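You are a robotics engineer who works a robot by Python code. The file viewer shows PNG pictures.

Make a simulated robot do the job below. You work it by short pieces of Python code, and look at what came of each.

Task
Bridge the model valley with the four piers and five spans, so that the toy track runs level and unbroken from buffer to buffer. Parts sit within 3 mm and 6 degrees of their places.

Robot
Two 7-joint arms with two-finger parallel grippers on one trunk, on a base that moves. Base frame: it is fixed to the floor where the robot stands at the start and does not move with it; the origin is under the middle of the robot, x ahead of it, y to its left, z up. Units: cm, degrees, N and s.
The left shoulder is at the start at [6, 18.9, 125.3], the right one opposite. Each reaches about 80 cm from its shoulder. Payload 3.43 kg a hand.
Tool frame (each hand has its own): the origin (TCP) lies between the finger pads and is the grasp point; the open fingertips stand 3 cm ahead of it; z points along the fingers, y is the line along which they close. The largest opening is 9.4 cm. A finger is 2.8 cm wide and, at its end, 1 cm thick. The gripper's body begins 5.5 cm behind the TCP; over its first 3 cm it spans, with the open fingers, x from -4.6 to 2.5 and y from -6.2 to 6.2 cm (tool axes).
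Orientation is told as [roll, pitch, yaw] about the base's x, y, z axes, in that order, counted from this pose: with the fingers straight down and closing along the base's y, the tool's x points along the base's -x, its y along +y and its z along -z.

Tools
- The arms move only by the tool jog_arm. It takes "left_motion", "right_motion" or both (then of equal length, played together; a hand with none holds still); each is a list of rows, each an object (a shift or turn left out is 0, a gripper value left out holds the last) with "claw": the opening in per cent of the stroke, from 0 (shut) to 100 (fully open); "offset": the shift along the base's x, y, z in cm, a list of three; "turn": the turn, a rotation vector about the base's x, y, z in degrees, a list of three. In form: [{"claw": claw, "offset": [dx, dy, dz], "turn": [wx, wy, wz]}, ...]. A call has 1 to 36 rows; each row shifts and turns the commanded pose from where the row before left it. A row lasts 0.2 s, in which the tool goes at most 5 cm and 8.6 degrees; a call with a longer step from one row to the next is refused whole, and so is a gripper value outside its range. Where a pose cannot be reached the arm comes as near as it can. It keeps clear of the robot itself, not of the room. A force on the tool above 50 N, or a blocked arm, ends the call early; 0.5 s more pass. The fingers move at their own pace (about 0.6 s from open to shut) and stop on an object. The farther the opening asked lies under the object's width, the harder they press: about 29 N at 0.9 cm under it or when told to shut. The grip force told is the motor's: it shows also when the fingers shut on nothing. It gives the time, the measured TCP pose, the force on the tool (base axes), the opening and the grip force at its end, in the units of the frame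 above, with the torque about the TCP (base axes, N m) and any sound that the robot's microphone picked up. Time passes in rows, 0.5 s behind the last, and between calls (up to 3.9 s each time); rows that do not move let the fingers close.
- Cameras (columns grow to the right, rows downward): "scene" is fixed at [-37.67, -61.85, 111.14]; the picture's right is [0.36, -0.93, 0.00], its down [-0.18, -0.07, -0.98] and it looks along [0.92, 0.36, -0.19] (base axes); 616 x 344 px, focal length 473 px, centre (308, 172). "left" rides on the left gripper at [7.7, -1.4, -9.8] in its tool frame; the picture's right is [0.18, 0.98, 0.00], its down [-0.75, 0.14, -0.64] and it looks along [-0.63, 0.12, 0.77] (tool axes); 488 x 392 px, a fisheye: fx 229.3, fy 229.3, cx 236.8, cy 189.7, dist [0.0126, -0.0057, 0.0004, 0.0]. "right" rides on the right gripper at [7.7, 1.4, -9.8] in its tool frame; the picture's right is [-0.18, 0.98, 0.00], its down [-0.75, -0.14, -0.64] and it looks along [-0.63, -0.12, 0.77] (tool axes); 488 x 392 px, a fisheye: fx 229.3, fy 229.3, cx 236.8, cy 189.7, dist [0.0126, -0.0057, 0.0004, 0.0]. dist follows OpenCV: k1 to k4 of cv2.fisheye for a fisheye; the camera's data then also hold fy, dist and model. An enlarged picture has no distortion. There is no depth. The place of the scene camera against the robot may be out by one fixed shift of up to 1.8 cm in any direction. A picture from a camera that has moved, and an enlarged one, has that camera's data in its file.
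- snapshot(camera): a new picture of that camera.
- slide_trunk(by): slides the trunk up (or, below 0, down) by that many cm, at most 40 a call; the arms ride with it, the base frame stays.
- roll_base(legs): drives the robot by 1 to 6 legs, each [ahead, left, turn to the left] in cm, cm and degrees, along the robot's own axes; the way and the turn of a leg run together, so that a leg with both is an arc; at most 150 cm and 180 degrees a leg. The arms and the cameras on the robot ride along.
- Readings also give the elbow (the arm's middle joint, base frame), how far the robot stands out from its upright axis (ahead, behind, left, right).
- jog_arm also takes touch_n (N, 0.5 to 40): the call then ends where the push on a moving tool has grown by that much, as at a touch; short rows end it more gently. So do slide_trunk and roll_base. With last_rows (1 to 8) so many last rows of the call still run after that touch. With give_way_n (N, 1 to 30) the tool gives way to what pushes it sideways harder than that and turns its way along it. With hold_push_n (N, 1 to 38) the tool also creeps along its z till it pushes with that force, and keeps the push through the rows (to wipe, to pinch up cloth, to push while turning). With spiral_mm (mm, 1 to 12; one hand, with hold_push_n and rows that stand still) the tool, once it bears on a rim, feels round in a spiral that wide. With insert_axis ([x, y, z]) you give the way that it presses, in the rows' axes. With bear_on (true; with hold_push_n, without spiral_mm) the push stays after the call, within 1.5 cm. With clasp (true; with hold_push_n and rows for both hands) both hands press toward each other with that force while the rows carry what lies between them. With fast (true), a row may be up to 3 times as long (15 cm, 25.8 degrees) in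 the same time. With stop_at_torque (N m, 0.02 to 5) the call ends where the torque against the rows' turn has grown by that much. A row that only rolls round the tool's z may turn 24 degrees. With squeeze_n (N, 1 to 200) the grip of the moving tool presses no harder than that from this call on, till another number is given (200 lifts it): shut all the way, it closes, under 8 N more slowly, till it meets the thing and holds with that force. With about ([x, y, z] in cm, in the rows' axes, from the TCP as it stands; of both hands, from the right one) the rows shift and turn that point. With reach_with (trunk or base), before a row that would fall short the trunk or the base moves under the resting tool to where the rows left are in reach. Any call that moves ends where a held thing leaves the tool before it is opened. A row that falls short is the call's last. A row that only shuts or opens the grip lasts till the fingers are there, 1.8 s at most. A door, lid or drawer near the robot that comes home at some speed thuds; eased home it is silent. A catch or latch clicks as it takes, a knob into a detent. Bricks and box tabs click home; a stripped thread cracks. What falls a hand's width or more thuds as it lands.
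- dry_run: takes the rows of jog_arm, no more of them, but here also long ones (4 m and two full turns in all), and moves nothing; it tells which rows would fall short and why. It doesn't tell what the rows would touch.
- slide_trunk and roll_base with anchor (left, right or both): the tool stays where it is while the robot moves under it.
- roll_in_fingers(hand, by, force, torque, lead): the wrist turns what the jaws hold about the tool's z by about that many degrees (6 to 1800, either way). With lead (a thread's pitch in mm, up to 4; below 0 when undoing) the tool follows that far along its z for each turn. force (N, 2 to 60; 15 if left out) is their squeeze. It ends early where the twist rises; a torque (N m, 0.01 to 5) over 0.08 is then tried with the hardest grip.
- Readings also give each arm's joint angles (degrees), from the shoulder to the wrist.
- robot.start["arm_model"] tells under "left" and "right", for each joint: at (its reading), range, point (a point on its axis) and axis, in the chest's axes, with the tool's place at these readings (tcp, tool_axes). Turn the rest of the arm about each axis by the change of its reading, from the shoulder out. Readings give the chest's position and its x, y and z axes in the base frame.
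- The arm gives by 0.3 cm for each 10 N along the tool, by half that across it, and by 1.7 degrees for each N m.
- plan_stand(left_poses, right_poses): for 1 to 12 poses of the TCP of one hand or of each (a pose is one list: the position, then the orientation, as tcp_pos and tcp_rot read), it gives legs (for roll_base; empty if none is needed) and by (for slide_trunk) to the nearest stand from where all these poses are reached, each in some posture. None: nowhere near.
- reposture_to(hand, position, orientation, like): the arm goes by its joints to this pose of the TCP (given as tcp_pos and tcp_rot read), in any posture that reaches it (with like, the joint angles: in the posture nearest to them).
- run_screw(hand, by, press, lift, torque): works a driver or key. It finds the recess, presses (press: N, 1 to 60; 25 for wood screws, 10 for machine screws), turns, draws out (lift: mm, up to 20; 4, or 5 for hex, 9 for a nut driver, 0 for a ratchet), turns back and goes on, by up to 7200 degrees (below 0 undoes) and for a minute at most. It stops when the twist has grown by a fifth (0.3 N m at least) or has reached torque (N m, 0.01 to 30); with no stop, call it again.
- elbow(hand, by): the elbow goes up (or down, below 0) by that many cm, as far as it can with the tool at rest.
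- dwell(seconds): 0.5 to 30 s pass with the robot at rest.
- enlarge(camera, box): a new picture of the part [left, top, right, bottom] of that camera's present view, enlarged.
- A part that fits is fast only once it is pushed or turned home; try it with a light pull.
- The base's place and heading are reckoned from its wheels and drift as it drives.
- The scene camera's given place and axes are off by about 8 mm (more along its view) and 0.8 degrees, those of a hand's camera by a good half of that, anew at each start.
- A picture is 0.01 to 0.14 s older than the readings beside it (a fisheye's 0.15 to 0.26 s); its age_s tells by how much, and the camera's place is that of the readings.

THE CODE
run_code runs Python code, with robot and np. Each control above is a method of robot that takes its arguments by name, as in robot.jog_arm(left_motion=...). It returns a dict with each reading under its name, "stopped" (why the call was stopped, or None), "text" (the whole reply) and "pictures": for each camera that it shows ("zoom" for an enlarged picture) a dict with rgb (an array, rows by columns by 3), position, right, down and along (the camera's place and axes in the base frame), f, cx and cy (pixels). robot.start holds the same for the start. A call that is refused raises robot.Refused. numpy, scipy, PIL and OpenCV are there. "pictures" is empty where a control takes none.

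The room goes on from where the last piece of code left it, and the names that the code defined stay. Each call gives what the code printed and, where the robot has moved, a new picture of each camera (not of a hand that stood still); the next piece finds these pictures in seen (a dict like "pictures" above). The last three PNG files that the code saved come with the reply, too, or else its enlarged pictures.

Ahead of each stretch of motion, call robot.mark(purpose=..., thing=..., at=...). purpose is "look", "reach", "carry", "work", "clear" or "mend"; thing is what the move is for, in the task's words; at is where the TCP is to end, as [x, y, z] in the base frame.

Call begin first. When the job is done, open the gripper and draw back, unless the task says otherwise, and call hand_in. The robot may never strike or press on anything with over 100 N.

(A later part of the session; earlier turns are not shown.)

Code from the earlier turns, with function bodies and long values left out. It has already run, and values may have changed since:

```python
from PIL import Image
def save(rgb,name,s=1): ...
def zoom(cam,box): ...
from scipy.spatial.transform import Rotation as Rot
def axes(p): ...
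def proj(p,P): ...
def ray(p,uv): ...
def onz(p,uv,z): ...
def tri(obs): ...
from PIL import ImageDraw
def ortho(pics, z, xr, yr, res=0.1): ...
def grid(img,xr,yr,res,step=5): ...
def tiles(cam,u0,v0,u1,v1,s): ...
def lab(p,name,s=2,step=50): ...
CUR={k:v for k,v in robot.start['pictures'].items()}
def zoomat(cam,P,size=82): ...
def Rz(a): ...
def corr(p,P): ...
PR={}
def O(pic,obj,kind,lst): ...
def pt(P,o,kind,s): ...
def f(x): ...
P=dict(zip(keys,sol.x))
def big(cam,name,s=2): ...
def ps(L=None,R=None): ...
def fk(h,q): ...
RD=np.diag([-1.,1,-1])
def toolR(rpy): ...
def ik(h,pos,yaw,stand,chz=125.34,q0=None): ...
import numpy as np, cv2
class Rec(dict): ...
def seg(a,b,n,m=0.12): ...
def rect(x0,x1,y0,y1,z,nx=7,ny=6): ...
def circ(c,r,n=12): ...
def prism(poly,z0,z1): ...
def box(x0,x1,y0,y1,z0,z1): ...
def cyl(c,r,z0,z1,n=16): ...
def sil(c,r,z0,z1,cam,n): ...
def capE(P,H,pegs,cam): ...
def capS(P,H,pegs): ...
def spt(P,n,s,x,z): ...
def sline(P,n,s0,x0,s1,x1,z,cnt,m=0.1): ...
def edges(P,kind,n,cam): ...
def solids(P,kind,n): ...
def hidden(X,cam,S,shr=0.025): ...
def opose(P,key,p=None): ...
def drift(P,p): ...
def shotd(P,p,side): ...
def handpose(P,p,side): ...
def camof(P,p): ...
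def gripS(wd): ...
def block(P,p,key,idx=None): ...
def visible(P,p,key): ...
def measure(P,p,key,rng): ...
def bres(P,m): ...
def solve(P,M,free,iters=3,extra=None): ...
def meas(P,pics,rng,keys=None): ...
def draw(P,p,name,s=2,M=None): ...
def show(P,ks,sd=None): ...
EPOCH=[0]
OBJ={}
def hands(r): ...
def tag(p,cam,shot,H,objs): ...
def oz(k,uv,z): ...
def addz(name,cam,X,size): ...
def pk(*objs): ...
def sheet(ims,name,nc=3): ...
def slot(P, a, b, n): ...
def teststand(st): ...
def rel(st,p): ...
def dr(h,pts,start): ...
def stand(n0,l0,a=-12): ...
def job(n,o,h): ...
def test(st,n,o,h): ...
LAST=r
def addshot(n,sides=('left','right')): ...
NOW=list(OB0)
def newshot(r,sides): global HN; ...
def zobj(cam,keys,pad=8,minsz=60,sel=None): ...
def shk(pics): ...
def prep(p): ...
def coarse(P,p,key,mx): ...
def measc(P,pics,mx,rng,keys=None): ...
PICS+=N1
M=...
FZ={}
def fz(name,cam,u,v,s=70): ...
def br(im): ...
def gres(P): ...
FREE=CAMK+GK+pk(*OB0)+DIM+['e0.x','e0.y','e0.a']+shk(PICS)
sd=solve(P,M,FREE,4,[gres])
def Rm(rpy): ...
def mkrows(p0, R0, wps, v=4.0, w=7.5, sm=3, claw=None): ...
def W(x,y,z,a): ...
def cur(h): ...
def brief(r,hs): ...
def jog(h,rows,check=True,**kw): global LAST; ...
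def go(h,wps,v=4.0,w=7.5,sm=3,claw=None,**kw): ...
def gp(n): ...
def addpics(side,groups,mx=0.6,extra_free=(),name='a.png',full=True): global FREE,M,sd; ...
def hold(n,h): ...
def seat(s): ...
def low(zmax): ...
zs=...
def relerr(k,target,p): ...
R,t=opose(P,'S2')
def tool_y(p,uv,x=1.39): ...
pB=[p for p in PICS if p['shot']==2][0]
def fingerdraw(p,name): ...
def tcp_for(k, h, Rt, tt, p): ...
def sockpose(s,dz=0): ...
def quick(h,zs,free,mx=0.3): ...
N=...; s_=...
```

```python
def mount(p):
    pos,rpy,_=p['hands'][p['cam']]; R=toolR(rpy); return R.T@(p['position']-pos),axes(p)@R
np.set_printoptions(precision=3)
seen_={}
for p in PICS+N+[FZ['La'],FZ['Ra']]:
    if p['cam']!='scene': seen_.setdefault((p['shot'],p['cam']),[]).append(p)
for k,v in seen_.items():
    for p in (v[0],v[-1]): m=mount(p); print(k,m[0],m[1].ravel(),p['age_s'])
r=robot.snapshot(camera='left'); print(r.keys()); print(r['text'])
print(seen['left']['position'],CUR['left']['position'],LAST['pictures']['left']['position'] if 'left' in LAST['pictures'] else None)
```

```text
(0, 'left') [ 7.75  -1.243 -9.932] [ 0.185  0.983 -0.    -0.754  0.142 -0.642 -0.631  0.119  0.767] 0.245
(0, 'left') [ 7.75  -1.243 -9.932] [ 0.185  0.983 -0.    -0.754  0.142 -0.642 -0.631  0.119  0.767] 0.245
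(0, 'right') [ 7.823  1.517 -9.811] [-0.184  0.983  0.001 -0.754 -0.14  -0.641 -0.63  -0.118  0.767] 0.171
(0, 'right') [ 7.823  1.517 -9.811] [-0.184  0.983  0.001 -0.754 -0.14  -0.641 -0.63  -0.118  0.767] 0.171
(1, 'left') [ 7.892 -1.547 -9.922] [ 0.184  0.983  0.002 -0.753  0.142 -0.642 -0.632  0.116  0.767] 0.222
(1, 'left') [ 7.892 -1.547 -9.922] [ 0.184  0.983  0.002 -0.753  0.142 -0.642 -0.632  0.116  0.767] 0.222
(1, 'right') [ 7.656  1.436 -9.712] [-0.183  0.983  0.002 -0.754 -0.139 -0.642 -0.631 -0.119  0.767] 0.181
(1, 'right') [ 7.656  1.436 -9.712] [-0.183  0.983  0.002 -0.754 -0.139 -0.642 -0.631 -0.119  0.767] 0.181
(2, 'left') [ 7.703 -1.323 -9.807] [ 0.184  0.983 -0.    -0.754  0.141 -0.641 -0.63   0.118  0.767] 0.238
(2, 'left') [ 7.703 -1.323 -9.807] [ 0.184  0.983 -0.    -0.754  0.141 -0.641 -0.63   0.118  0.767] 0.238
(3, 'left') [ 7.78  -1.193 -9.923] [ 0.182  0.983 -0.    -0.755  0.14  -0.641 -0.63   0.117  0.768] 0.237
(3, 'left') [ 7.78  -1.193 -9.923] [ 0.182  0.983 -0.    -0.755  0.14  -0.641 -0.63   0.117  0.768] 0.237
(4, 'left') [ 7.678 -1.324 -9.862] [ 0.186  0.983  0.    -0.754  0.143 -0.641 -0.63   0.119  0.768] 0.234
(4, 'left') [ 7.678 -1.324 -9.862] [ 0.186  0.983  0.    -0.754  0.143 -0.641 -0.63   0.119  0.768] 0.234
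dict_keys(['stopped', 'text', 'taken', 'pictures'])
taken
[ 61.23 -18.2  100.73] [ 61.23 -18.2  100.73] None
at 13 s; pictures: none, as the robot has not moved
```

```python
def mountN(c):
    s=-1 if c=='left' else 1; ph=np.radians(10.6); th=np.radians(39.93)
    right=np.array([-s*np.sin(ph),np.cos(ph),0]); along=np.array([-np.sin(th)*np.cos(ph),-s*np.sin(th)*np.sin(ph),np.cos(th)])
    return np.array([7.75,s*1.40,-9.83]),np.array([right,np.cross(along,right),along])
print(mountN('left'),mountN('right'))
def fuse(p):
    c=p['cam']
    if c=='scene' or p.get('fused'): return p
    t,A=mountN(c); H=p['hands']
    if not H.get('fused'+c):
        U,_,Vt=np.linalg.svd(axes(p)); Rc=(U@Vt).T@A        # tool axes from the camera
        pos,rpy,w=H[c]; R1=Rot.from_matrix(toolR(rpy)); R2=Rot.from_matrix(Rc)
        Rf=Rot.concatenate([R1,R2]).mean().as_matrix(); pc=p['position']-Rf@t
        H['raw'+c]=(pos,rpy,pc); H[c]=((pos+pc)/2,Rot.from_matrix(Rf@RD).as_euler('xyz',degrees=True),w); H['fused'+c]=True
    pos,rpy,w=H[c]; R=toolR(rpy); p['position']=pos+R@t; p['right'],p['down'],p['along']=A@R.T; p['fused']=True
    return p
def tag(p,cam,shot,H,objs): p.update(cam=cam,shot=shot,epoch=EPOCH[0],hands=H,objs=objs); return fuse(p)
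for p in PICS+N+list(FZ.values())+[CUR['left'],CUR['right']]: fuse(p)
Mn=meas(P,[],0.1)
PICS.extend(N); FREE=list(dict.fromkeys(FREE+shk(N)))
for k in pk('B@h'): PR[k]=(PR[k][0],PR[k][1])
sd=solve(P,M,FREE,4,[gres])
Mn=measc(P,N,0.3,0.12); sd=solve(P,M+Mn,FREE,2,[gres])
M=meas(P,PICS,0.09); sd=solve(P,M,FREE,2,[gres])
r=np.concatenate([bres(P,m) for m in M]); print(len(r),np.median(np.abs(r)))
np.set_printoptions(precision=2)
show(P,FREE,sd); print(relerr('B@h',sockpose('S2'),CUR['left'])); print(HN['left'],HN['rawleft'])
sheet([draw(P,p,None,1) for p in N],'a.png',3); fingerdraw(pB,'b.png')
```

```text
(array([ 7.75, -1.4 , -9.83]), array([[ 0.184,  0.983,  0.   ],
       [-0.754,  0.141, -0.642],
       [-0.631,  0.118,  0.767]])) (array([ 7.75,  1.4 , -9.83]), array([[-0.184,  0.983,  0.   ],
       [-0.754, -0.141, -0.642],
       [-0.631, -0.118,  0.767]]))
10481 0.44203944893153846
left.t0=0.03(0.02) left.t1=0.00(0.05) left.t2=0.83(0.08) left.r0=-0.10(0.04) left.r1=-0.70(0.05) left.r2=-0.23(0.05) right.t0=-0.23(0.02) right.t1=-0.11(0.05) right.t2=0.30(0.09) right.r0=-0.07(0.06) right.r1=-0.09(0.06) right.r2=-0.23(0.06) scene.t0=-0.33(0.09) scene.t1=0.43(0.09) scene.t2=-0.43(0.08) scene.r0=-0.02(0.02) scene.r1=-0.51(0.05) scene.r2=-0.47(0.02) g.sx=2.46(0.08) g.s1=2.16(0.03) g.s2=3.93(0.06) g.sz=-6.47(0.09) g.fx=1.37(0.03) g.fy=4.77(0.03) g.fz=2.94(0.06) A.x=53.58(0.06) A.y=11.60(0.05) A.a=58.44(0.13) B.x=40.19(0.04) B.y=-25.87(0.03) B.a=61.43(0.12) C.x=34.58(0.05) C.y=-57.30(0.03) C.a=-3.21(0.15) D.x=33.28(0.05) D.y=-65.12(0.04) D.a=15.48(0.14) S1.x=69.78(0.06) S1.y=-2.25(0.05) S1.a=-20.28(0.24) S2.x=68.54(0.05) S2.y=-15.63(0.04) S2.a=9.80(0.17) S3.x=71.58(0.05) S3.y=-33.34(0.04) S3.a=9.73(0.18) S4.x=68.05(0.06) S4.y=-49.02(0.04) S4.a=-35.45(0.59) AL.x=73.77(0.06)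 AL.y=8.53(0.06) AL.a=-20.40(0.14) AR.x=63.16(0.06) AR.y=-55.97(0.04) AR.a=-35.22(0.25) M.x=41.95(0.05) M.y=-9.92(0.04) M.a=-6.20(0.07) G.x=52.04(0.05) G.y=-3.44(0.04) G.a=-8.00(0.07) Sh.x=43.47(0.06) Sh.y=-68.63(0.04) Sh.a=-117.58(0.13) C1.x=50.10(0.04) C1.y=-24.85(0.03) C1.a=-16.32(0.06) C2.x=42.29(0.05) C2.y=-44.60(0.03) C2.a=-18.41(0.07) T=76.05(0.10) top=89.50(0.09) cl=2.99(0.00) cw=1.88(0.00) ct=0.73(0.01) bl=2.69(0.01) bw=1.99(0.00) bt=0.80(0.01) sl=2.75(0.01) sw=2.06(0.00) sd=0.59(0.01) ri=2.32(0.01) rw=1.19(0.01) rh=0.58(0.01) pd=1.10(0.01) pr=0.28(0.00) cr=1.33(0.00) al=6.66(0.02) tl=2.88(0.01) tw=1.63(0.02) ag=0.08(0.02) w=2.18(0.00) wt=0.26(0.00) wh=1.34(0.01) dt=0.45(0.01) he=1.04(0.01) hr=0.37(0.00) zw=0.34(0.00) zl=1.71(0.01) A.h=9.74(0.01) B.h=12.55(0.01) C.h=11.15(0.01) D.h=8.35(0.01) M.L=11.45(0.02) M.p=1.67(0.00) G.L=17.93(0.02) G.p=1.88(0.00) Sh.L=8.38(0.02) Sh.p=1.87(0.02) C1.L=16.40(0.02) C1.p=1.94(0.00) C2.L=13.47(0.02) C2.p=1.76(0.00) C1.k=-4.77(0.03) C2.k=3.75(0.05) e0.x=0.37(0.06) e0.y=0.04(0.06) e0.a=-0.19(0.05) h0l.r0=-0.06(0.04) h0l.r1=-0.00(0.04) h0l.r2=-0.00(0.05) h0l.t0=0.00(0.04) h0l.t1=-0.03(0.04) h0l.t2=0.05(0.03) h0r.r0=-0.03(0.05) h0r.r1=0.03(0.05) h0r.r2=0.02(0.06) h0r.t0=-0.00(0.04) h0r.t1=0.03(0.04) h0r.t2=0.00(0.03) h1l.r0=0.04(0.04) h1l.r1=0.03(0.04) h1l.r2=0.08(0.04) h1l.t0=0.07(0.03) h1l.t1=-0.05(0.03) h1l.t2=-0.09(0.02) h1r.r0=0.03(0.05) h1r.r1=-0.04(0.05) h1r.r2=-0.03(0.05) h1r.t0=-0.04(0.04) h1r.t1=-0.03(0.04) h1r.t2=-0.02(0.03) h2l.r0=0.01(0.04) h2l.r1=0.02(0.04) h2l.r2=-0.11(0.04) h2l.t0=-0.00(0.03) h2l.t1=-0.01(0.04) h2l.t2=-0.02(0.02) h3l.r0=0.00(0.04) h3l.r1=-0.02(0.06) h3l.r2=-0.04(0.04) h3l.t0=-0.05(0.03) h3l.t1=0.06(0.03) h3l.t2=0.01(0.02) B@h.x=-0.14(0.04) B@h.y=0.01(0.02) B@h.z=-13.06(0.09) B@h.a=-0.07(0.16) B@h.u=0.04(0.06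) B@h.v=-0.02(0.06) h4l.r0=-0.00(0.06) h4l.r1=-0.03(0.06) h4l.r2=0.04(0.06) h4l.t0=0.02(0.03) h4l.t1=0.03(0.03) h4l.t2=0.07(0.03)
(array([-0.11, -0.06, -0.98]), array([0.01, 0.42, 0.18]))
(array([ 68.67, -15.57,  90.93]), array([-0.11, -0.36,  9.65]), 3.72) (array([ 68.65, -15.62,  90.92]), array([-0.1, -0.4,  9.6]), array([ 68.7 , -15.53,  90.95]))
at 13 s; pictures: a.png, b.png
```

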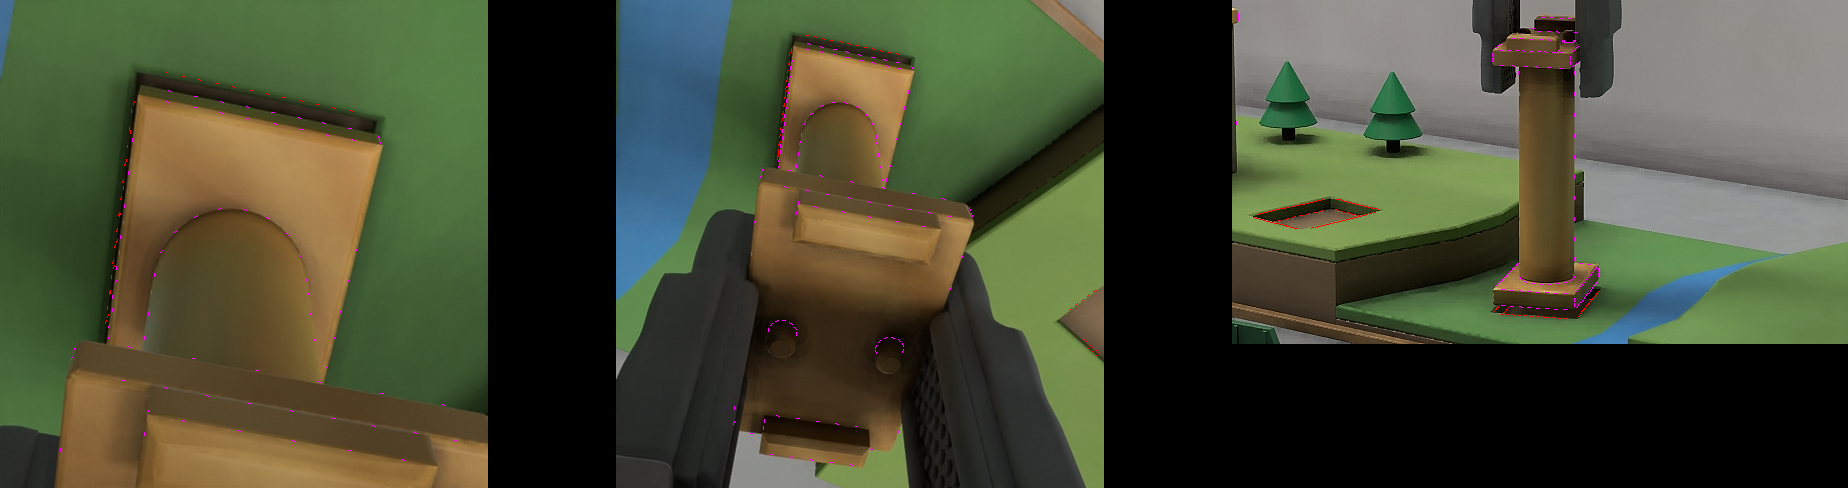

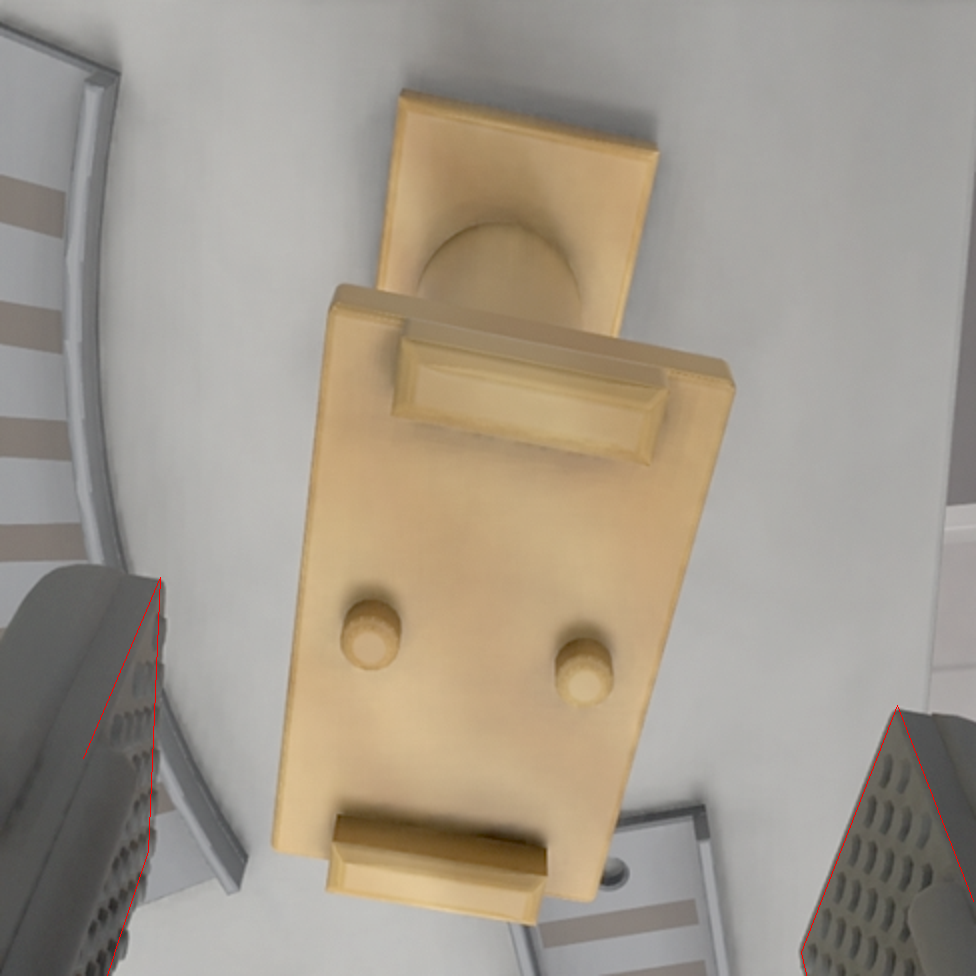

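```python
def insert(h,k,target,over=0.25,step=0.2,touch=6,first=0.12):
    p=CUR[h]; pn,Rn=tcp_for(k,h,*target,p); pos,rpy,_=p['hands'][h]
    d=pn-pos; rv=(Rn*Rm(rpy).inv()).as_rotvec(degrees=True); depth=-d[2]+over-first
    rows=[dict(offset=[float(d[0]),float(d[1]),-first],turn=[float(x) for x in rv])]
    n=int(np.ceil(depth/step)); rows+=[dict(offset=[0,0,-float(depth/n)]) for _ in range(n)]
    print('corr',d,rv,'expected seat z',pn[2])
    return jog(h,rows,check=False,touch_n=touch)
insert('left','B@h',sockpose('S2'))
newshot(LAST,('left',))
N,s_=quick('left',[zobj('left',['B@h','S2'],sel=low(82)),zobj('left',['B@h']),zobj('scene',['B@h','S2'],pad=3,minsz=57)],pk('B@h'))
show(P,pk('B@h')+shk(N),s_); print(relerr('B@h',sockpose('S2'),CUR['left']))
sheet([draw(P,p,None,1) for p in N],'a.png',3)
```

```text
corr [-0.01 -0.07 -0.98] [0.01 0.42 0.18] expected seat z 89.95315490344254
stopped: stopped in row 6 (left hand): the force on the tool changed by as much as was asked; the commanded pose now lies on the row's line, as far along as the tool got t 15.0
left [68.67, -15.69, 90.55] [0.0, 0.1, 9.6] F [-0.3, -0.2, -0.1] Tq [0.02, 0.05, -0.01] w 3.72 ff 19.6 q [-14.3, 60.4, 14.1, 80.1, 0.2, 25.3, 36.1]
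  > left joints allow a turn about the tool's z of: [210.0, -130.0]
  > stopped in row 6 (left hand): the force on the tool changed by as much as was asked; the commanded pose now lies on the row's line, as far along as the tool got
pts 376 med 0.53
B@h.x=-0.14(0.01) B@h.y=0.01(0.00) B@h.z=-13.06(0.01) B@h.a=-0.06(0.12) B@h.u=0.04(0.04) B@h.v=-0.01(0.03) h5l.r0=0.02(0.06) h5l.r1=-0.01(0.07) h5l.r2=0.00(0.07) h5l.t0=-0.04(0.04) h5l.t1=0.04(0.02) h5l.t2=-0.08(0.02)
(array([ 0.03,  0.06, -0.5 ]), array([-0.07, -0.03,  0.19]))
at 15 s; pictures: scene, left, a.png
```

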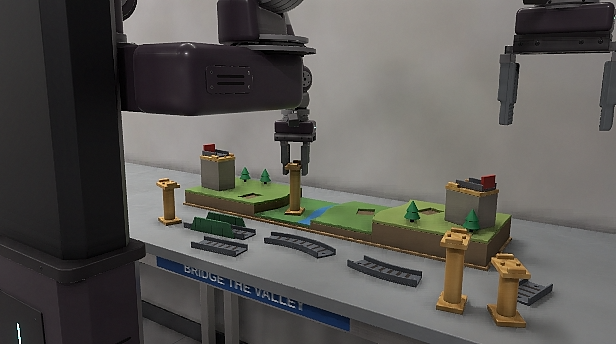

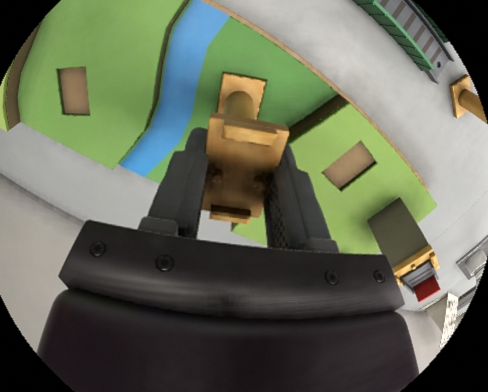

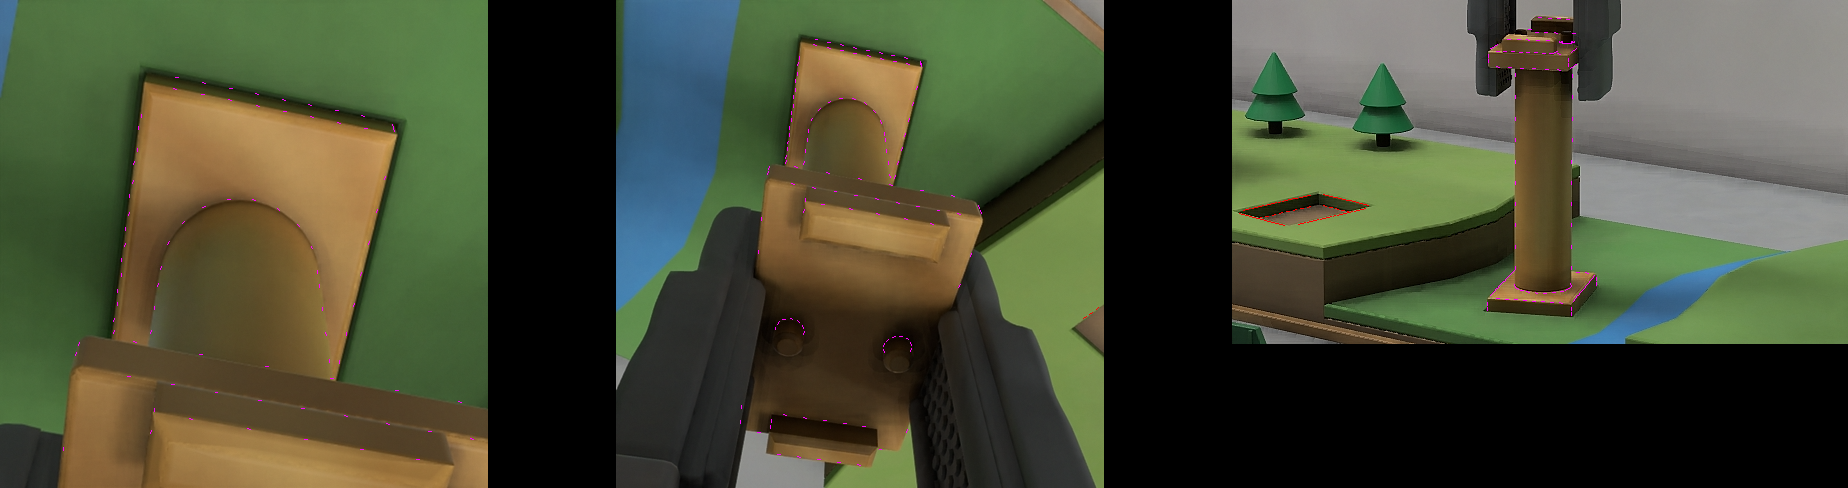

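```python
def zpt(cam,X,size):
    p=CUR[cam]; uv=proj(camof(P,p),X); w=size*616/344 if cam=='scene' else size
    z=zoom(cam,[int(uv[0]-w/2),int(uv[1]-size/2),int(uv[0]+w/2),int(uv[1]+size/2)]); return tag(z,cam,p['shot'],p['hands'],list(p['objs']))
R,t=opose(P,'S2')
a=zpt('left',t+R@[-2.2,0,0],56); b=zpt('scene',t+R@[-1,0,0.3],26)
br(Image.fromarray(a['rgb'].astype(np.uint8))).resize((1220,1220),Image.LANCZOS).save('a.png'); lab(b,'b.png')
```

```text
at 15 s; pictures: a.png, b.png
```

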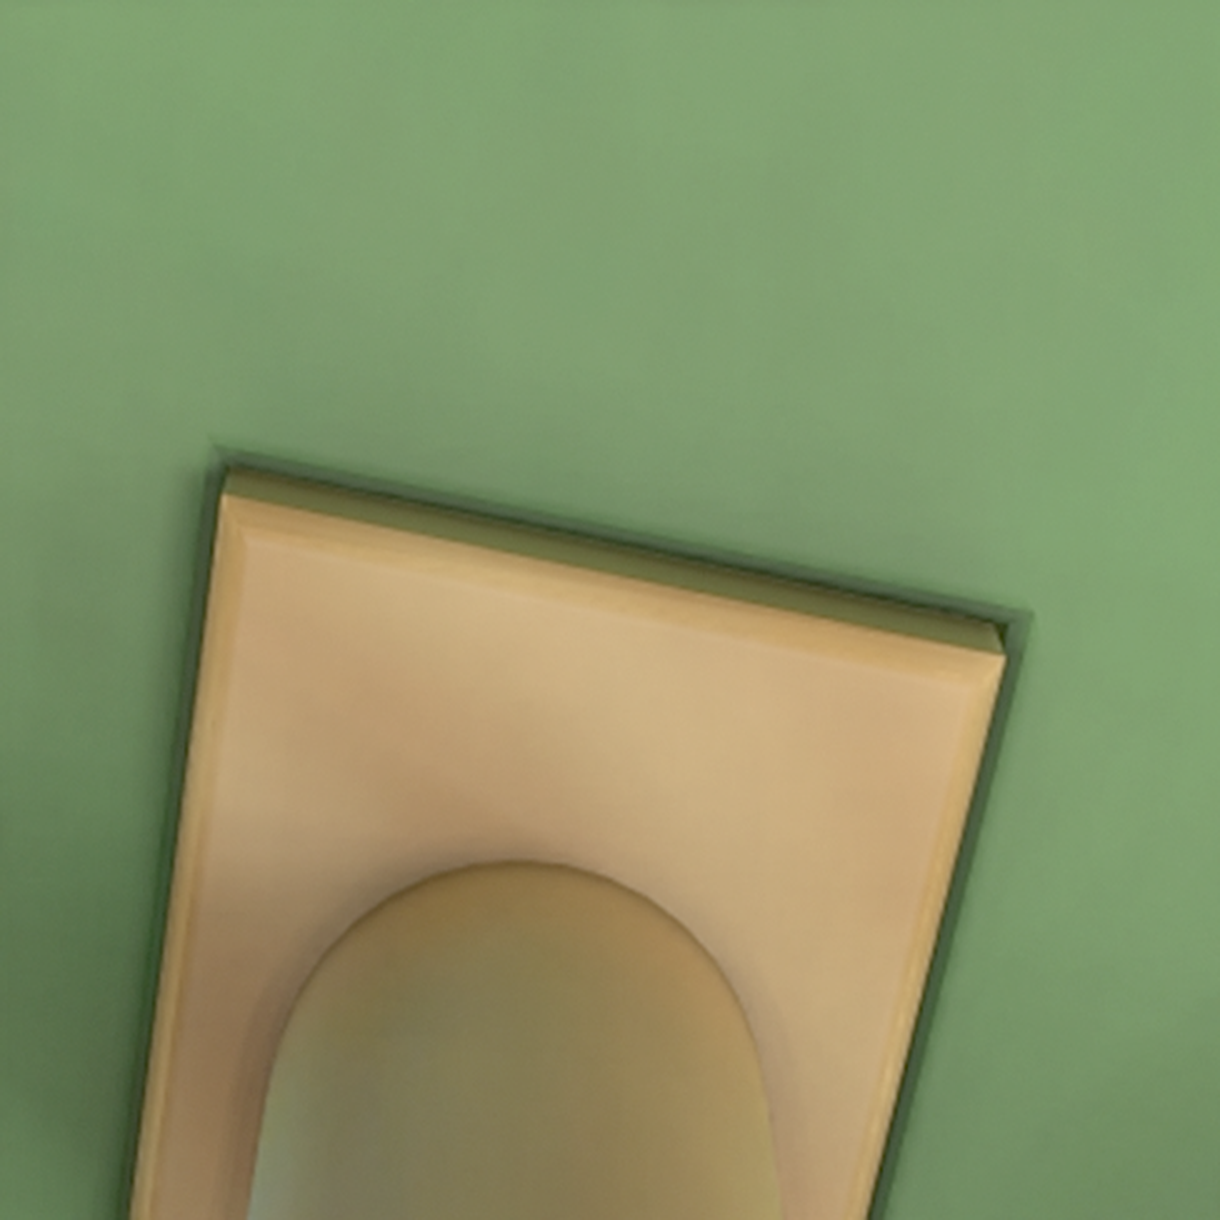

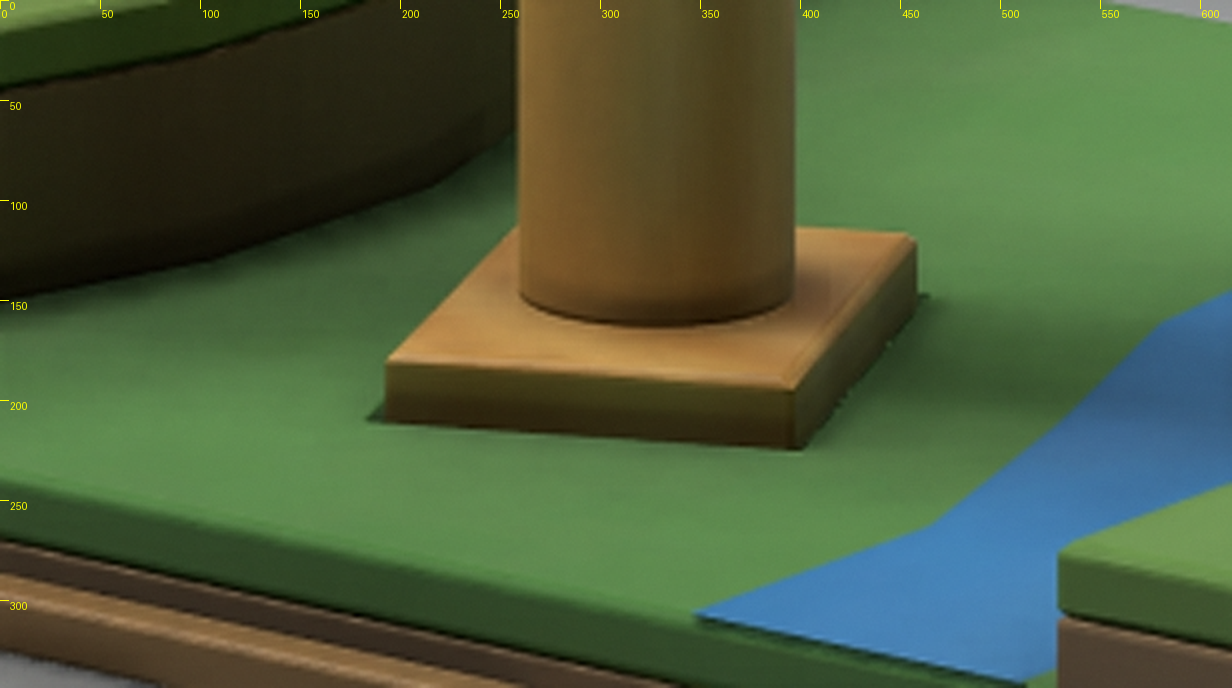

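```python
insert('left','B@h',sockpose('S2'),over=0.3,step=0.15,touch=8,first=0.0)
def checkpier(h,k,s):
    newshot(LAST,(h,)); zm=opose(P,s)[1][2]+4.5
    N,s_=quick(h,[zobj(h,[k,s],sel=low(zm)),zobj(h,[k]),zobj('scene',[k,s],pad=3,minsz=57)],pk(k))
    show(P,pk(k)+shk(N),s_); e=relerr(k,sockpose(s),CUR[h]); print('to go',e)
    sheet([draw(P,p,None,1) for p in N],'a.png',3); return e
checkpier('left','B@h','S2')
```

```text
corr [ 0.03  0.08 -0.5 ] [-0.07 -0.03  0.19] expected seat z 90.09984869915927
stopped: None t 16.6
left [68.73, -15.71, 89.86] [-0.2, 0.0, 9.9] F [0.4, 1.5, 6.7] Tq [0.06, -0.03, 0.01] w 3.72 ff 20.1 q [-14.1, 61.2, 14.2, 79.6, 0.4, 24.8, 35.9]
  > left joints allow a turn about the tool's z of: [210.0, -130.0]
pts 445 med 0.46
B@h.x=-0.14(0.01) B@h.y=0.01(0.00) B@h.z=-13.06(0.01) B@h.a=-0.07(0.12) B@h.u=0.04(0.04) B@h.v=-0.03(0.03) h6l.r0=0.04(0.06) h6l.r1=-0.03(0.06) h6l.r2=0.00(0.07) h6l.t0=-0.02(0.02) h6l.t1=0.12(0.01) h6l.t2=0.03(0.01)
to go (array([-0.08, -0.03,  0.01]), array([ 0.12,  0.12, -0.01]))
at 17 s; pictures: scene, left, a.png
```

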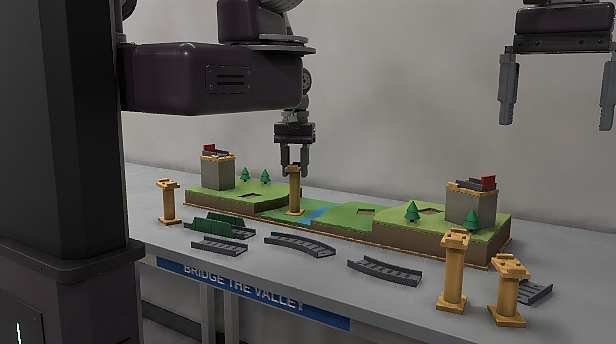

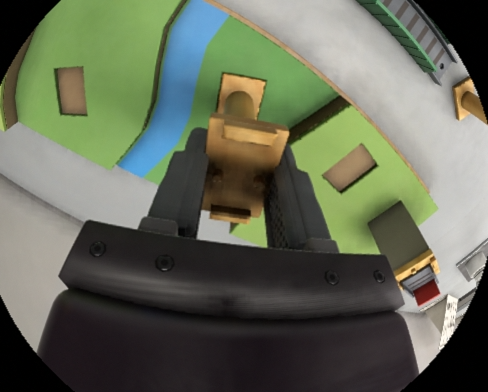

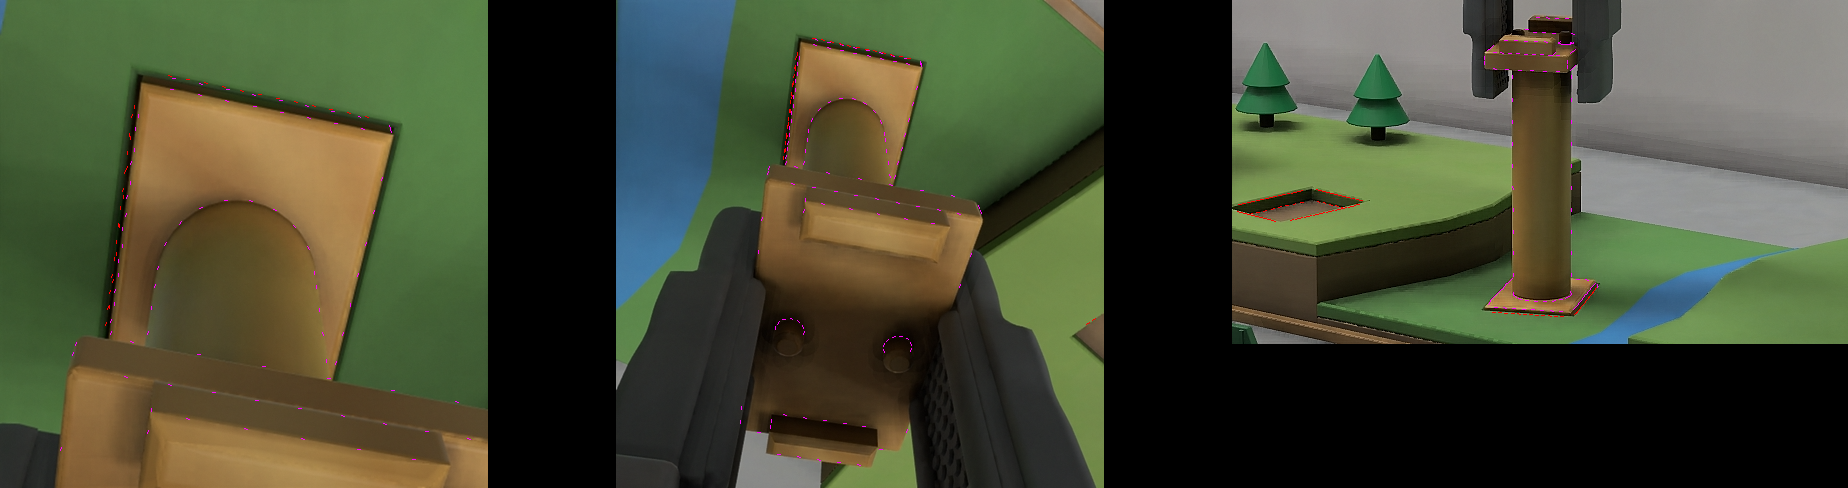

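```python
_opose=opose
def opose(P,key,p=None):
    o=OBJ[key]
    if o['mode']=='seat': return Rz(P[key+'.a']),np.array([P[key+'.x'],P[key+'.y'],P['top']-P[o['n']+'.h']])
    return _opose(P,key,p)
def pk(*objs):
    return [o+'.'+k for o in objs for k in ('xya' if OBJ[o]['mode'] in('table','top','sock','seat') else 'xyzauv')]
def placed(n,h):
    k=n+'@p'; R,t=opose(P,n+'@h',CUR[h]); kind=OBJ[n]['kind']
    OBJ[k]=dict(kind=kind,n=n,mode='seat' if kind=='pier' else 'top')
    for kk,v in zip('xya',[t[0],t[1],np.degrees(np.arctan2(R[1,0],R[0,0]))]): P[k+'.'+kk]=float(v); PR[k+'.'+kk]=(float(v),0.1 if kk!='a' else 1.)
    NOW[NOW.index(n+'@h')]=k
    if kind=='pier': NOW.remove(dict(A='S1',B='S2',C='S3',D='S4')[n])
    FREE.extend(pk(k))
def gp(n): return np.array([P[n+'.x'],P[n+'.y'],P['T']+P[n+'.h']+0.8,P[n+'.a']])
def release(h,claw,up,thing):
    p,R=cur(h); robot.mark(purpose='clear',thing=thing,at=[float(p[0]),float(p[1]),float(p[2]+up)])
    return jog(h,[dict(claw=claw)],check=False)
placed('B','left')
release('left',66,6,'tallest pier')
g=gp('A'); p,R=cur('left')
robot.mark(purpose='reach',thing='pier for the left terrace',at=[float(x) for x in g[:3]])
go('left',[(p+[0,0,7],R),W(g[0],g[1],95,g[3]),W(g[0],g[1],g[2]+5,g[3])],v=[2.5,4,2])
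newshot(LAST,('left',))
N=addpics('left',[['A'],['AL'],['S1'],['G'],zobj('scene',['B@p'],pad=3,minsz=57)],0.4)
show(P,pk('A','S1','AL','B@p','S2')+['T','top']+shk(N),sd)
```

```text
stopped: None t 18.4
left [68.68, -15.66, 89.88] [-0.2, 0.1, 9.9] F [0.0, -0.2, -0.4] Tq [-0.02, -0.01, 0.02] w 6.25 ff 0.1 q [-14.0, 61.0, 14.3, 79.7, 0.7, 24.9, 35.7]
  > left joints allow a turn about the tool's z of: [210.0, -130.0]
stopped: None t 21.9
left [53.52, 11.67, 91.27] [0.1, -0.1, 58.7] F [-0.1, 0.1, -0.9] Tq [0.0, 0.02, 0.03] w 6.25 ff 0.1 q [28.5, 39.3, 32.8, 115.9, 0.3, -8.1, 42.2]
  > left joints allow a turn about the tool's z of: [210.0, -130.0]
new pts 499 med 0.42
A.x=53.54(0.04) A.y=11.58(0.04) A.a=58.44(0.12) S1.x=69.75(0.04) S1.y=-2.25(0.04) S1.a=-20.23(0.20) AL.x=73.73(0.05) AL.y=8.53(0.05) AL.a=-20.42(0.13) B@p.x=68.54(0.05) B@p.y=-15.59(0.04) B@p.a=10.04(0.38) S2.x=68.52(0.04) S2.y=-15.63(0.03) S2.a=9.83(0.17) T=76.05(0.09) top=89.49(0.09) h7l.r0=-0.04(0.05) h7l.r1=-0.02(0.05) h7l.r2=-0.07(0.04) h7l.t0=0.07(0.03) h7l.t1=0.03(0.03) h7l.t2=0.04(0.03)
at 22 s; pictures: scene, left, a.png
```

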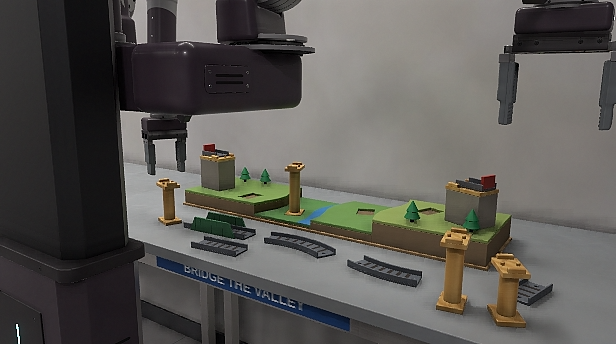

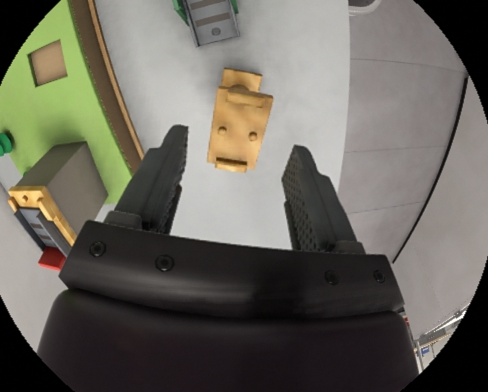

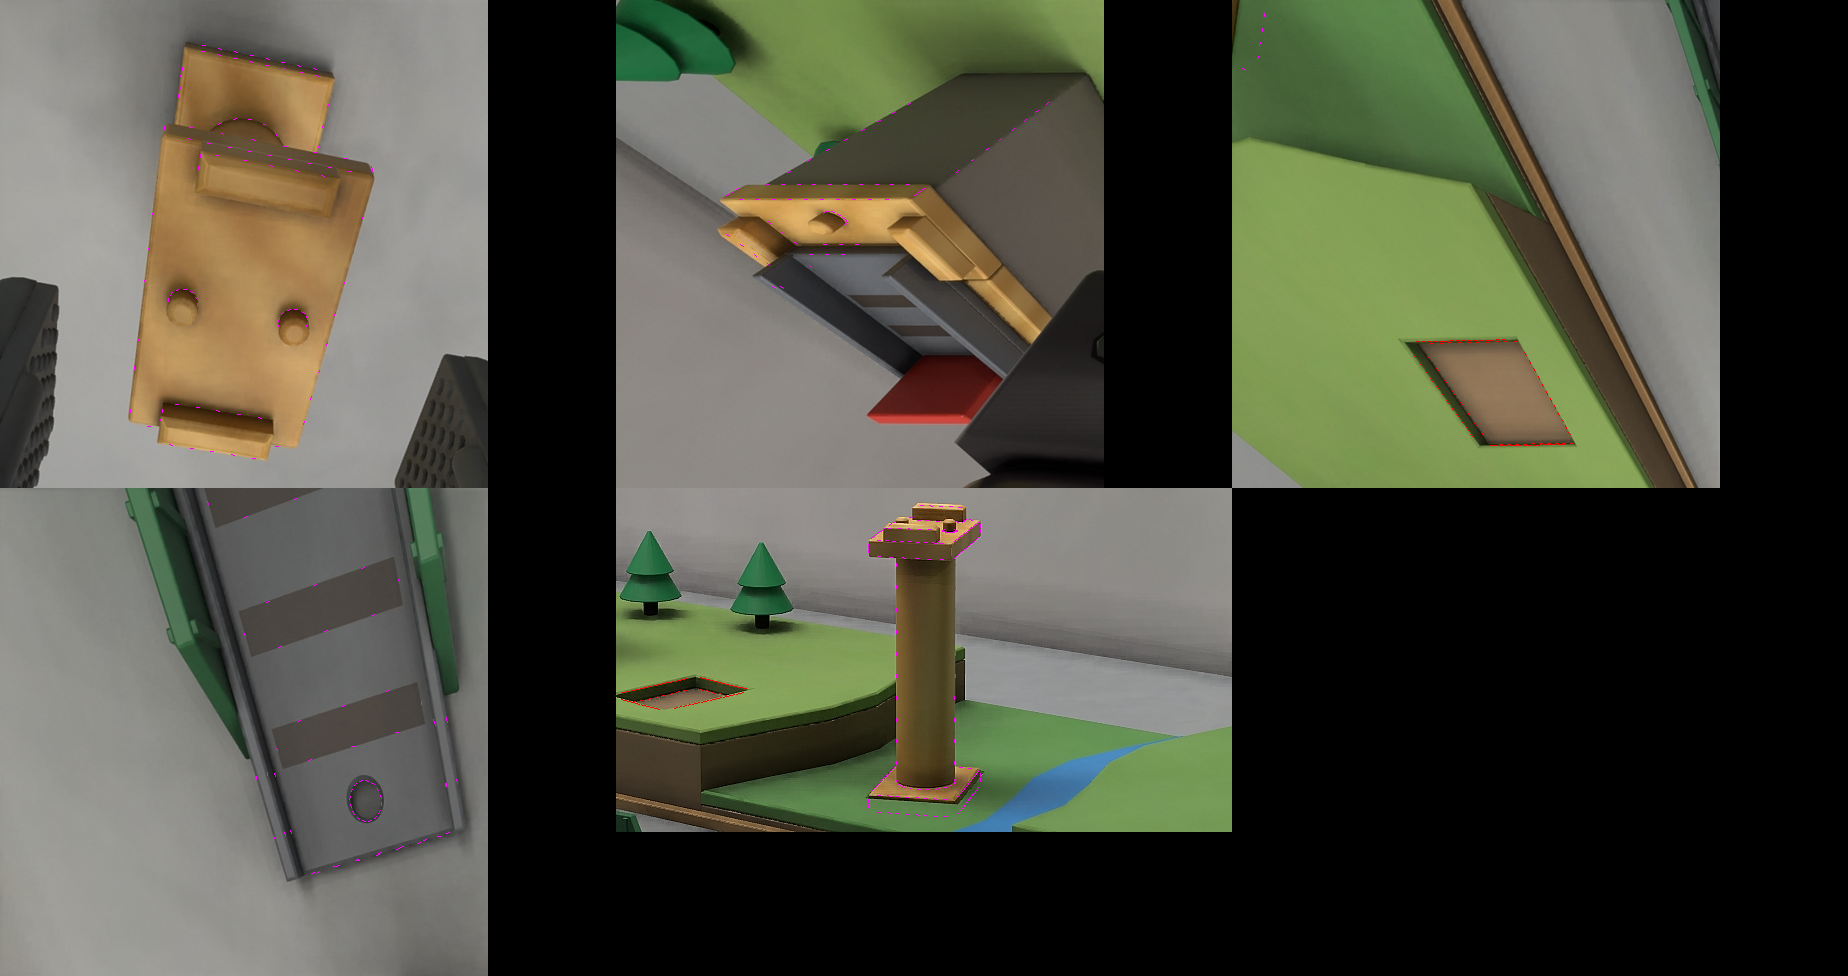

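```python
SKIP={'S2'}; NOW.append('S2')
def tag(p,cam,shot,H,objs): p.update(cam=cam,shot=shot,epoch=EPOCH[0],hands=H,objs=objs,skip=set(SKIP)); return fuse(p)
for p in N: p['objs']=p['objs']+['S2']; p['skip']={'S2'}
M=[m for m in M if not any(m['p'] is p for p in N)]+meas(P,N,0.08)
def placed(n,h):
    k=n+'@p'; R,t=opose(P,n+'@h',CUR[h]); kind=OBJ[n]['kind']
    OBJ[k]=dict(kind=kind,n=n,mode='seat' if kind=='pier' else 'top')
    for kk,v in zip('xya',[t[0],t[1],np.degrees(np.arctan2(R[1,0],R[0,0]))]): P[k+'.'+kk]=float(v); PR[k+'.'+kk]=(float(v),0.1 if kk!='a' else 1.)
    NOW[NOW.index(n+'@h')]=k
    if kind=='pier': SKIP.add(dict(A='S1',B='S2',C='S3',D='S4')[n])
    FREE.extend(pk(k))
def best(h):
    R,t=handpose(P,CUR[h],h); return t,Rot.from_matrix(R)
def grip(h,g,sq=22):
    p,R=best(h); rows=mkrows(p,R,[W(*g)],2.0)+[dict(),dict(claw=0)]
    rows[-2]=dict(offset=[0,0,0])
    return jog(h,rows,squeeze_n=sq)
grip('left',gp('A'))
if 3.5<LAST['left_gripper_width']<3.9:
    hold('A','left'); g=gp('A'); s='S1'
    t=np.array([P[s+'.x'],P[s+'.y'],P['top']+0.8,P[s+'.a']])
    robot.mark(purpose='carry',thing='pier to the left terrace socket',at=[float(x) for x in t[:3]])
    go('left',[W(g[0],g[1],92,g[3]),W(t[0]-4,t[1]+3,94.3,t[3]+8),W(t[0],t[1],94,t[3]),W(t[0],t[1],t[2]+1.4,t[3])],v=[2.5,3.5,3,1.5])
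```

```text
stopped: None t 25.1
left [53.42, 11.47, 86.59] [0.3, 0.0, 58.4] F [-0.5, 1.6, 4.2] Tq [0.18, 0.18, -0.04] w 3.72 ff 20.0 q [28.0, 48.2, 35.0, 108.5, 0.7, -11.6, 42.0]
  > left joints allow a turn about the tool's z of: [210.0, -130.0]
A@h.x=0.15 A@h.y=-0.10 A@h.z=-10.54 A@h.a=0.04 A@h.u=0.00 A@h.v=0.00
NOT RUN: left hand would fall short: row 9, 10, 11, 12, 13, 14, 15 (row 9: the arm can't take that pose from this posture; short by 1.2 cm and 5.0 degrees; another posture of the arm reaches the last pose; with reach_with the robot looks for a place from which the rows are in reach)
Traceback (most recent call last):
  File "code41", line 24, in <module>
    go('left',[W(g[0],g[1],92,g[3]),W(t[0]-4,t[1]+3,94.3,t[3]+8),W(t[0],t[1],94,t[3]),W(t[0],t[1],t[2]+1.4,t[3])],v=[2.5,3.5,3,1.5])
    ~~^^^^^^^^^^^^^^^^^^^^^^^^^^^^^^^^^^^^^^^^^^^^^^^^^^^^^^^^^^^^^^^^^^^^^^^^^^^^^^^^^^^^^^^^^^^^^^^^^^^^^^^^^^^^^^^^^^^^^^^^^^^^^^
  File "code28", line 36, in go
    p,R=cur(h); return jog(h,mkrows(p,R,wps,v,w,sm,claw),**kw)
                       ~~~^^^^^^^^^^^^^^^^^^^^^^^^^^^^^^^^^^^^
  File "code28", line 33, in jog
    if not t.startswith('every'): print('NOT RUN:',t); raise RuntimeError('dry run')
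                                                       ^^^^^^^^^^^^^^^^^^^^^^^^^^^^^
RuntimeError: dry run
at 25 s; pictures: scene, left
```

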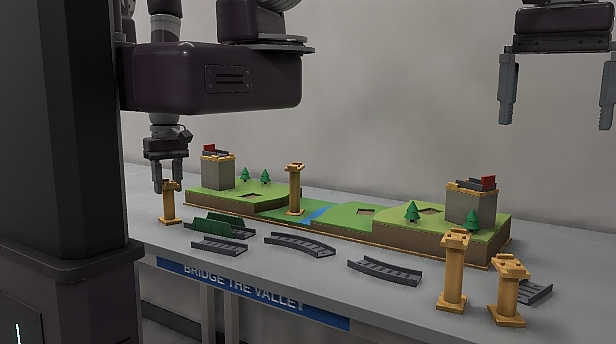

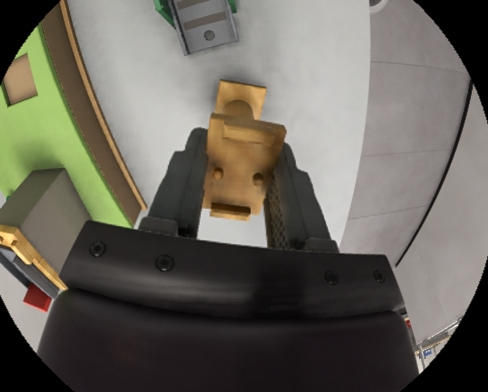

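```python
p,R=cur('left')
def tryw(h,wps,**kw):
    p,R=cur(h); rows=mkrows(p,R,wps,**kw); return robot.dry_run(**{h+'_motion':rows})['text'][:150],len(rows)
end=[W(t[0],t[1],94,t[3]),W(t[0],t[1],t[2]+1.4,t[3])]
print(tryw('left',[W(g[0],g[1],92,g[3])]+end,v=[2.5,3.5,1.5]))
print(tryw('left',[W(g[0],g[1],93.5,g[3])]+end,v=[2.5,3.5,1.5]))
print(tryw('left',[W(g[0],g[1],93.5,g[3]),W(63,4,94,40)]+end,v=[2.5,4,4,1.5]))
print(tryw('left',[W(g[0],g[1],93.5,g[3]),W(63,4,94,20)]+end,v=[2.5,4,4,1.5]))
print(tryw('left',[W(g[0],g[1],93.5,g[3]-20),W(57,8,94,10)]+end,v=[2.5,4,4,1.5]))
print(tryw('left',[W(g[0],g[1],97,g[3]-20),W(60,6,97,10)]+end,v=[2.5,4,4,1.5]))
```

```text
("left hand would fall short: row 9, 10, 11, 12, 13, 14 (row 9: the arm can't take that pose from this posture; short by 1.9 cm and 7.0 degrees; another", 17)
("left hand would fall short: row 9, 10, 11, 12, 13, 14 (row 9: the arm can't take that pose from this posture; short by 2.0 cm and 7.0 degrees; another", 17)
('every row is in reach', 18)
('every row is in reach', 17)
("left hand would fall short: row 9, 11, 12, 13 (row 9: the arm can't take that pose from this posture; short by 0.4 cm and 1.0 degrees; another posture", 15)
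("left hand would fall short: row 8, 10, 11, 12, 13, 14 (row 8: the arm can't take that pose from this posture; short by 0.7 cm and 2.0 degrees; another", 16)
at 25 s; pictures: scene
```

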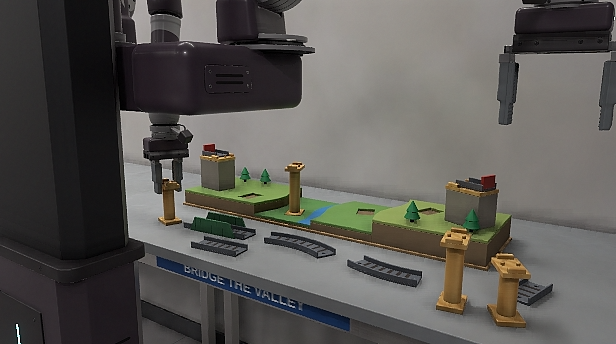

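```python
def go(h,wps,v=4.0,w=7.5,sm=3,claw=None,start=None,**kw):
    p,R=start or cur(h)
    for fv,fw in((1,1),(1.1,1.1),(.93,1),(1.18,1.13),(.86,.95),(1.05,.9),(.8,.85),(1.15,1),(.75,1.1)):
        rows=mkrows(p,R,wps,np.minimum(np.array(v)*fv,4.8),min(w*fw,8.4),sm,claw)
        t=robot.dry_run(**{h+'_motion':rows})['text']
        if t.startswith('every'): return jog(h,rows,check=False,**kw)
    print('NOT RUN',t); raise RuntimeError('dry run')
go('left',[W(g[0],g[1],93.5,g[3]),W(63,4,94,20)]+end,v=[2.5,4,4,1.5])
def hoverpier(h,k,s,others):
    newshot(LAST,(h,)); zm=opose(P,s)[1][2]+4
    zs=[zobj(h,[k,s],sel=low(zm)),zobj(h,[k]),zobj('scene',[k,s],pad=3,minsz=57)]+[zobj(h,[o]) for o in others]
    N=addpics(h,zs,0.4,pk(k)); show(P,pk(k,s)+shk(N),sd); e=relerr(k,sockpose(s),CUR[h]); print('to go',e); return N
N=hoverpier('left','A@h','S1',['AL','B@p'])
```

```text
stopped: None t 30.3
left [69.85, -2.25, 91.68] [-0.2, 0.1, -20.3] F [0.0, -0.3, -1.4] Tq [-0.03, 0.0, 0.03] w 3.72 ff 20.2 q [3.3, 65.6, -4.1, 100.5, 0.8, 17.9, -11.9]
  > left joints allow a turn about the tool's z of: [160.0, -180.0]
new pts 899 med 0.41
A@h.x=0.00(0.03) A@h.y=0.01(0.02) A@h.z=-10.47(0.08) A@h.a=0.06(0.22) A@h.u=0.11(0.10) A@h.v=-0.14(0.08) S1.x=69.76(0.04) S1.y=-2.24(0.03) S1.a=-20.18(0.19) h8l.r0=-0.03(0.04) h8l.r1=-0.03(0.05) h8l.r2=0.05(0.04) h8l.t0=-0.01(0.03) h8l.t1=-0.03(0.03) h8l.t2=-0.05(0.02)
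to go (array([-0.09,  0.04, -1.46]), array([ 0.17,  0.14, -0.05]))
at 30 s; pictures: scene, left, a.png
```

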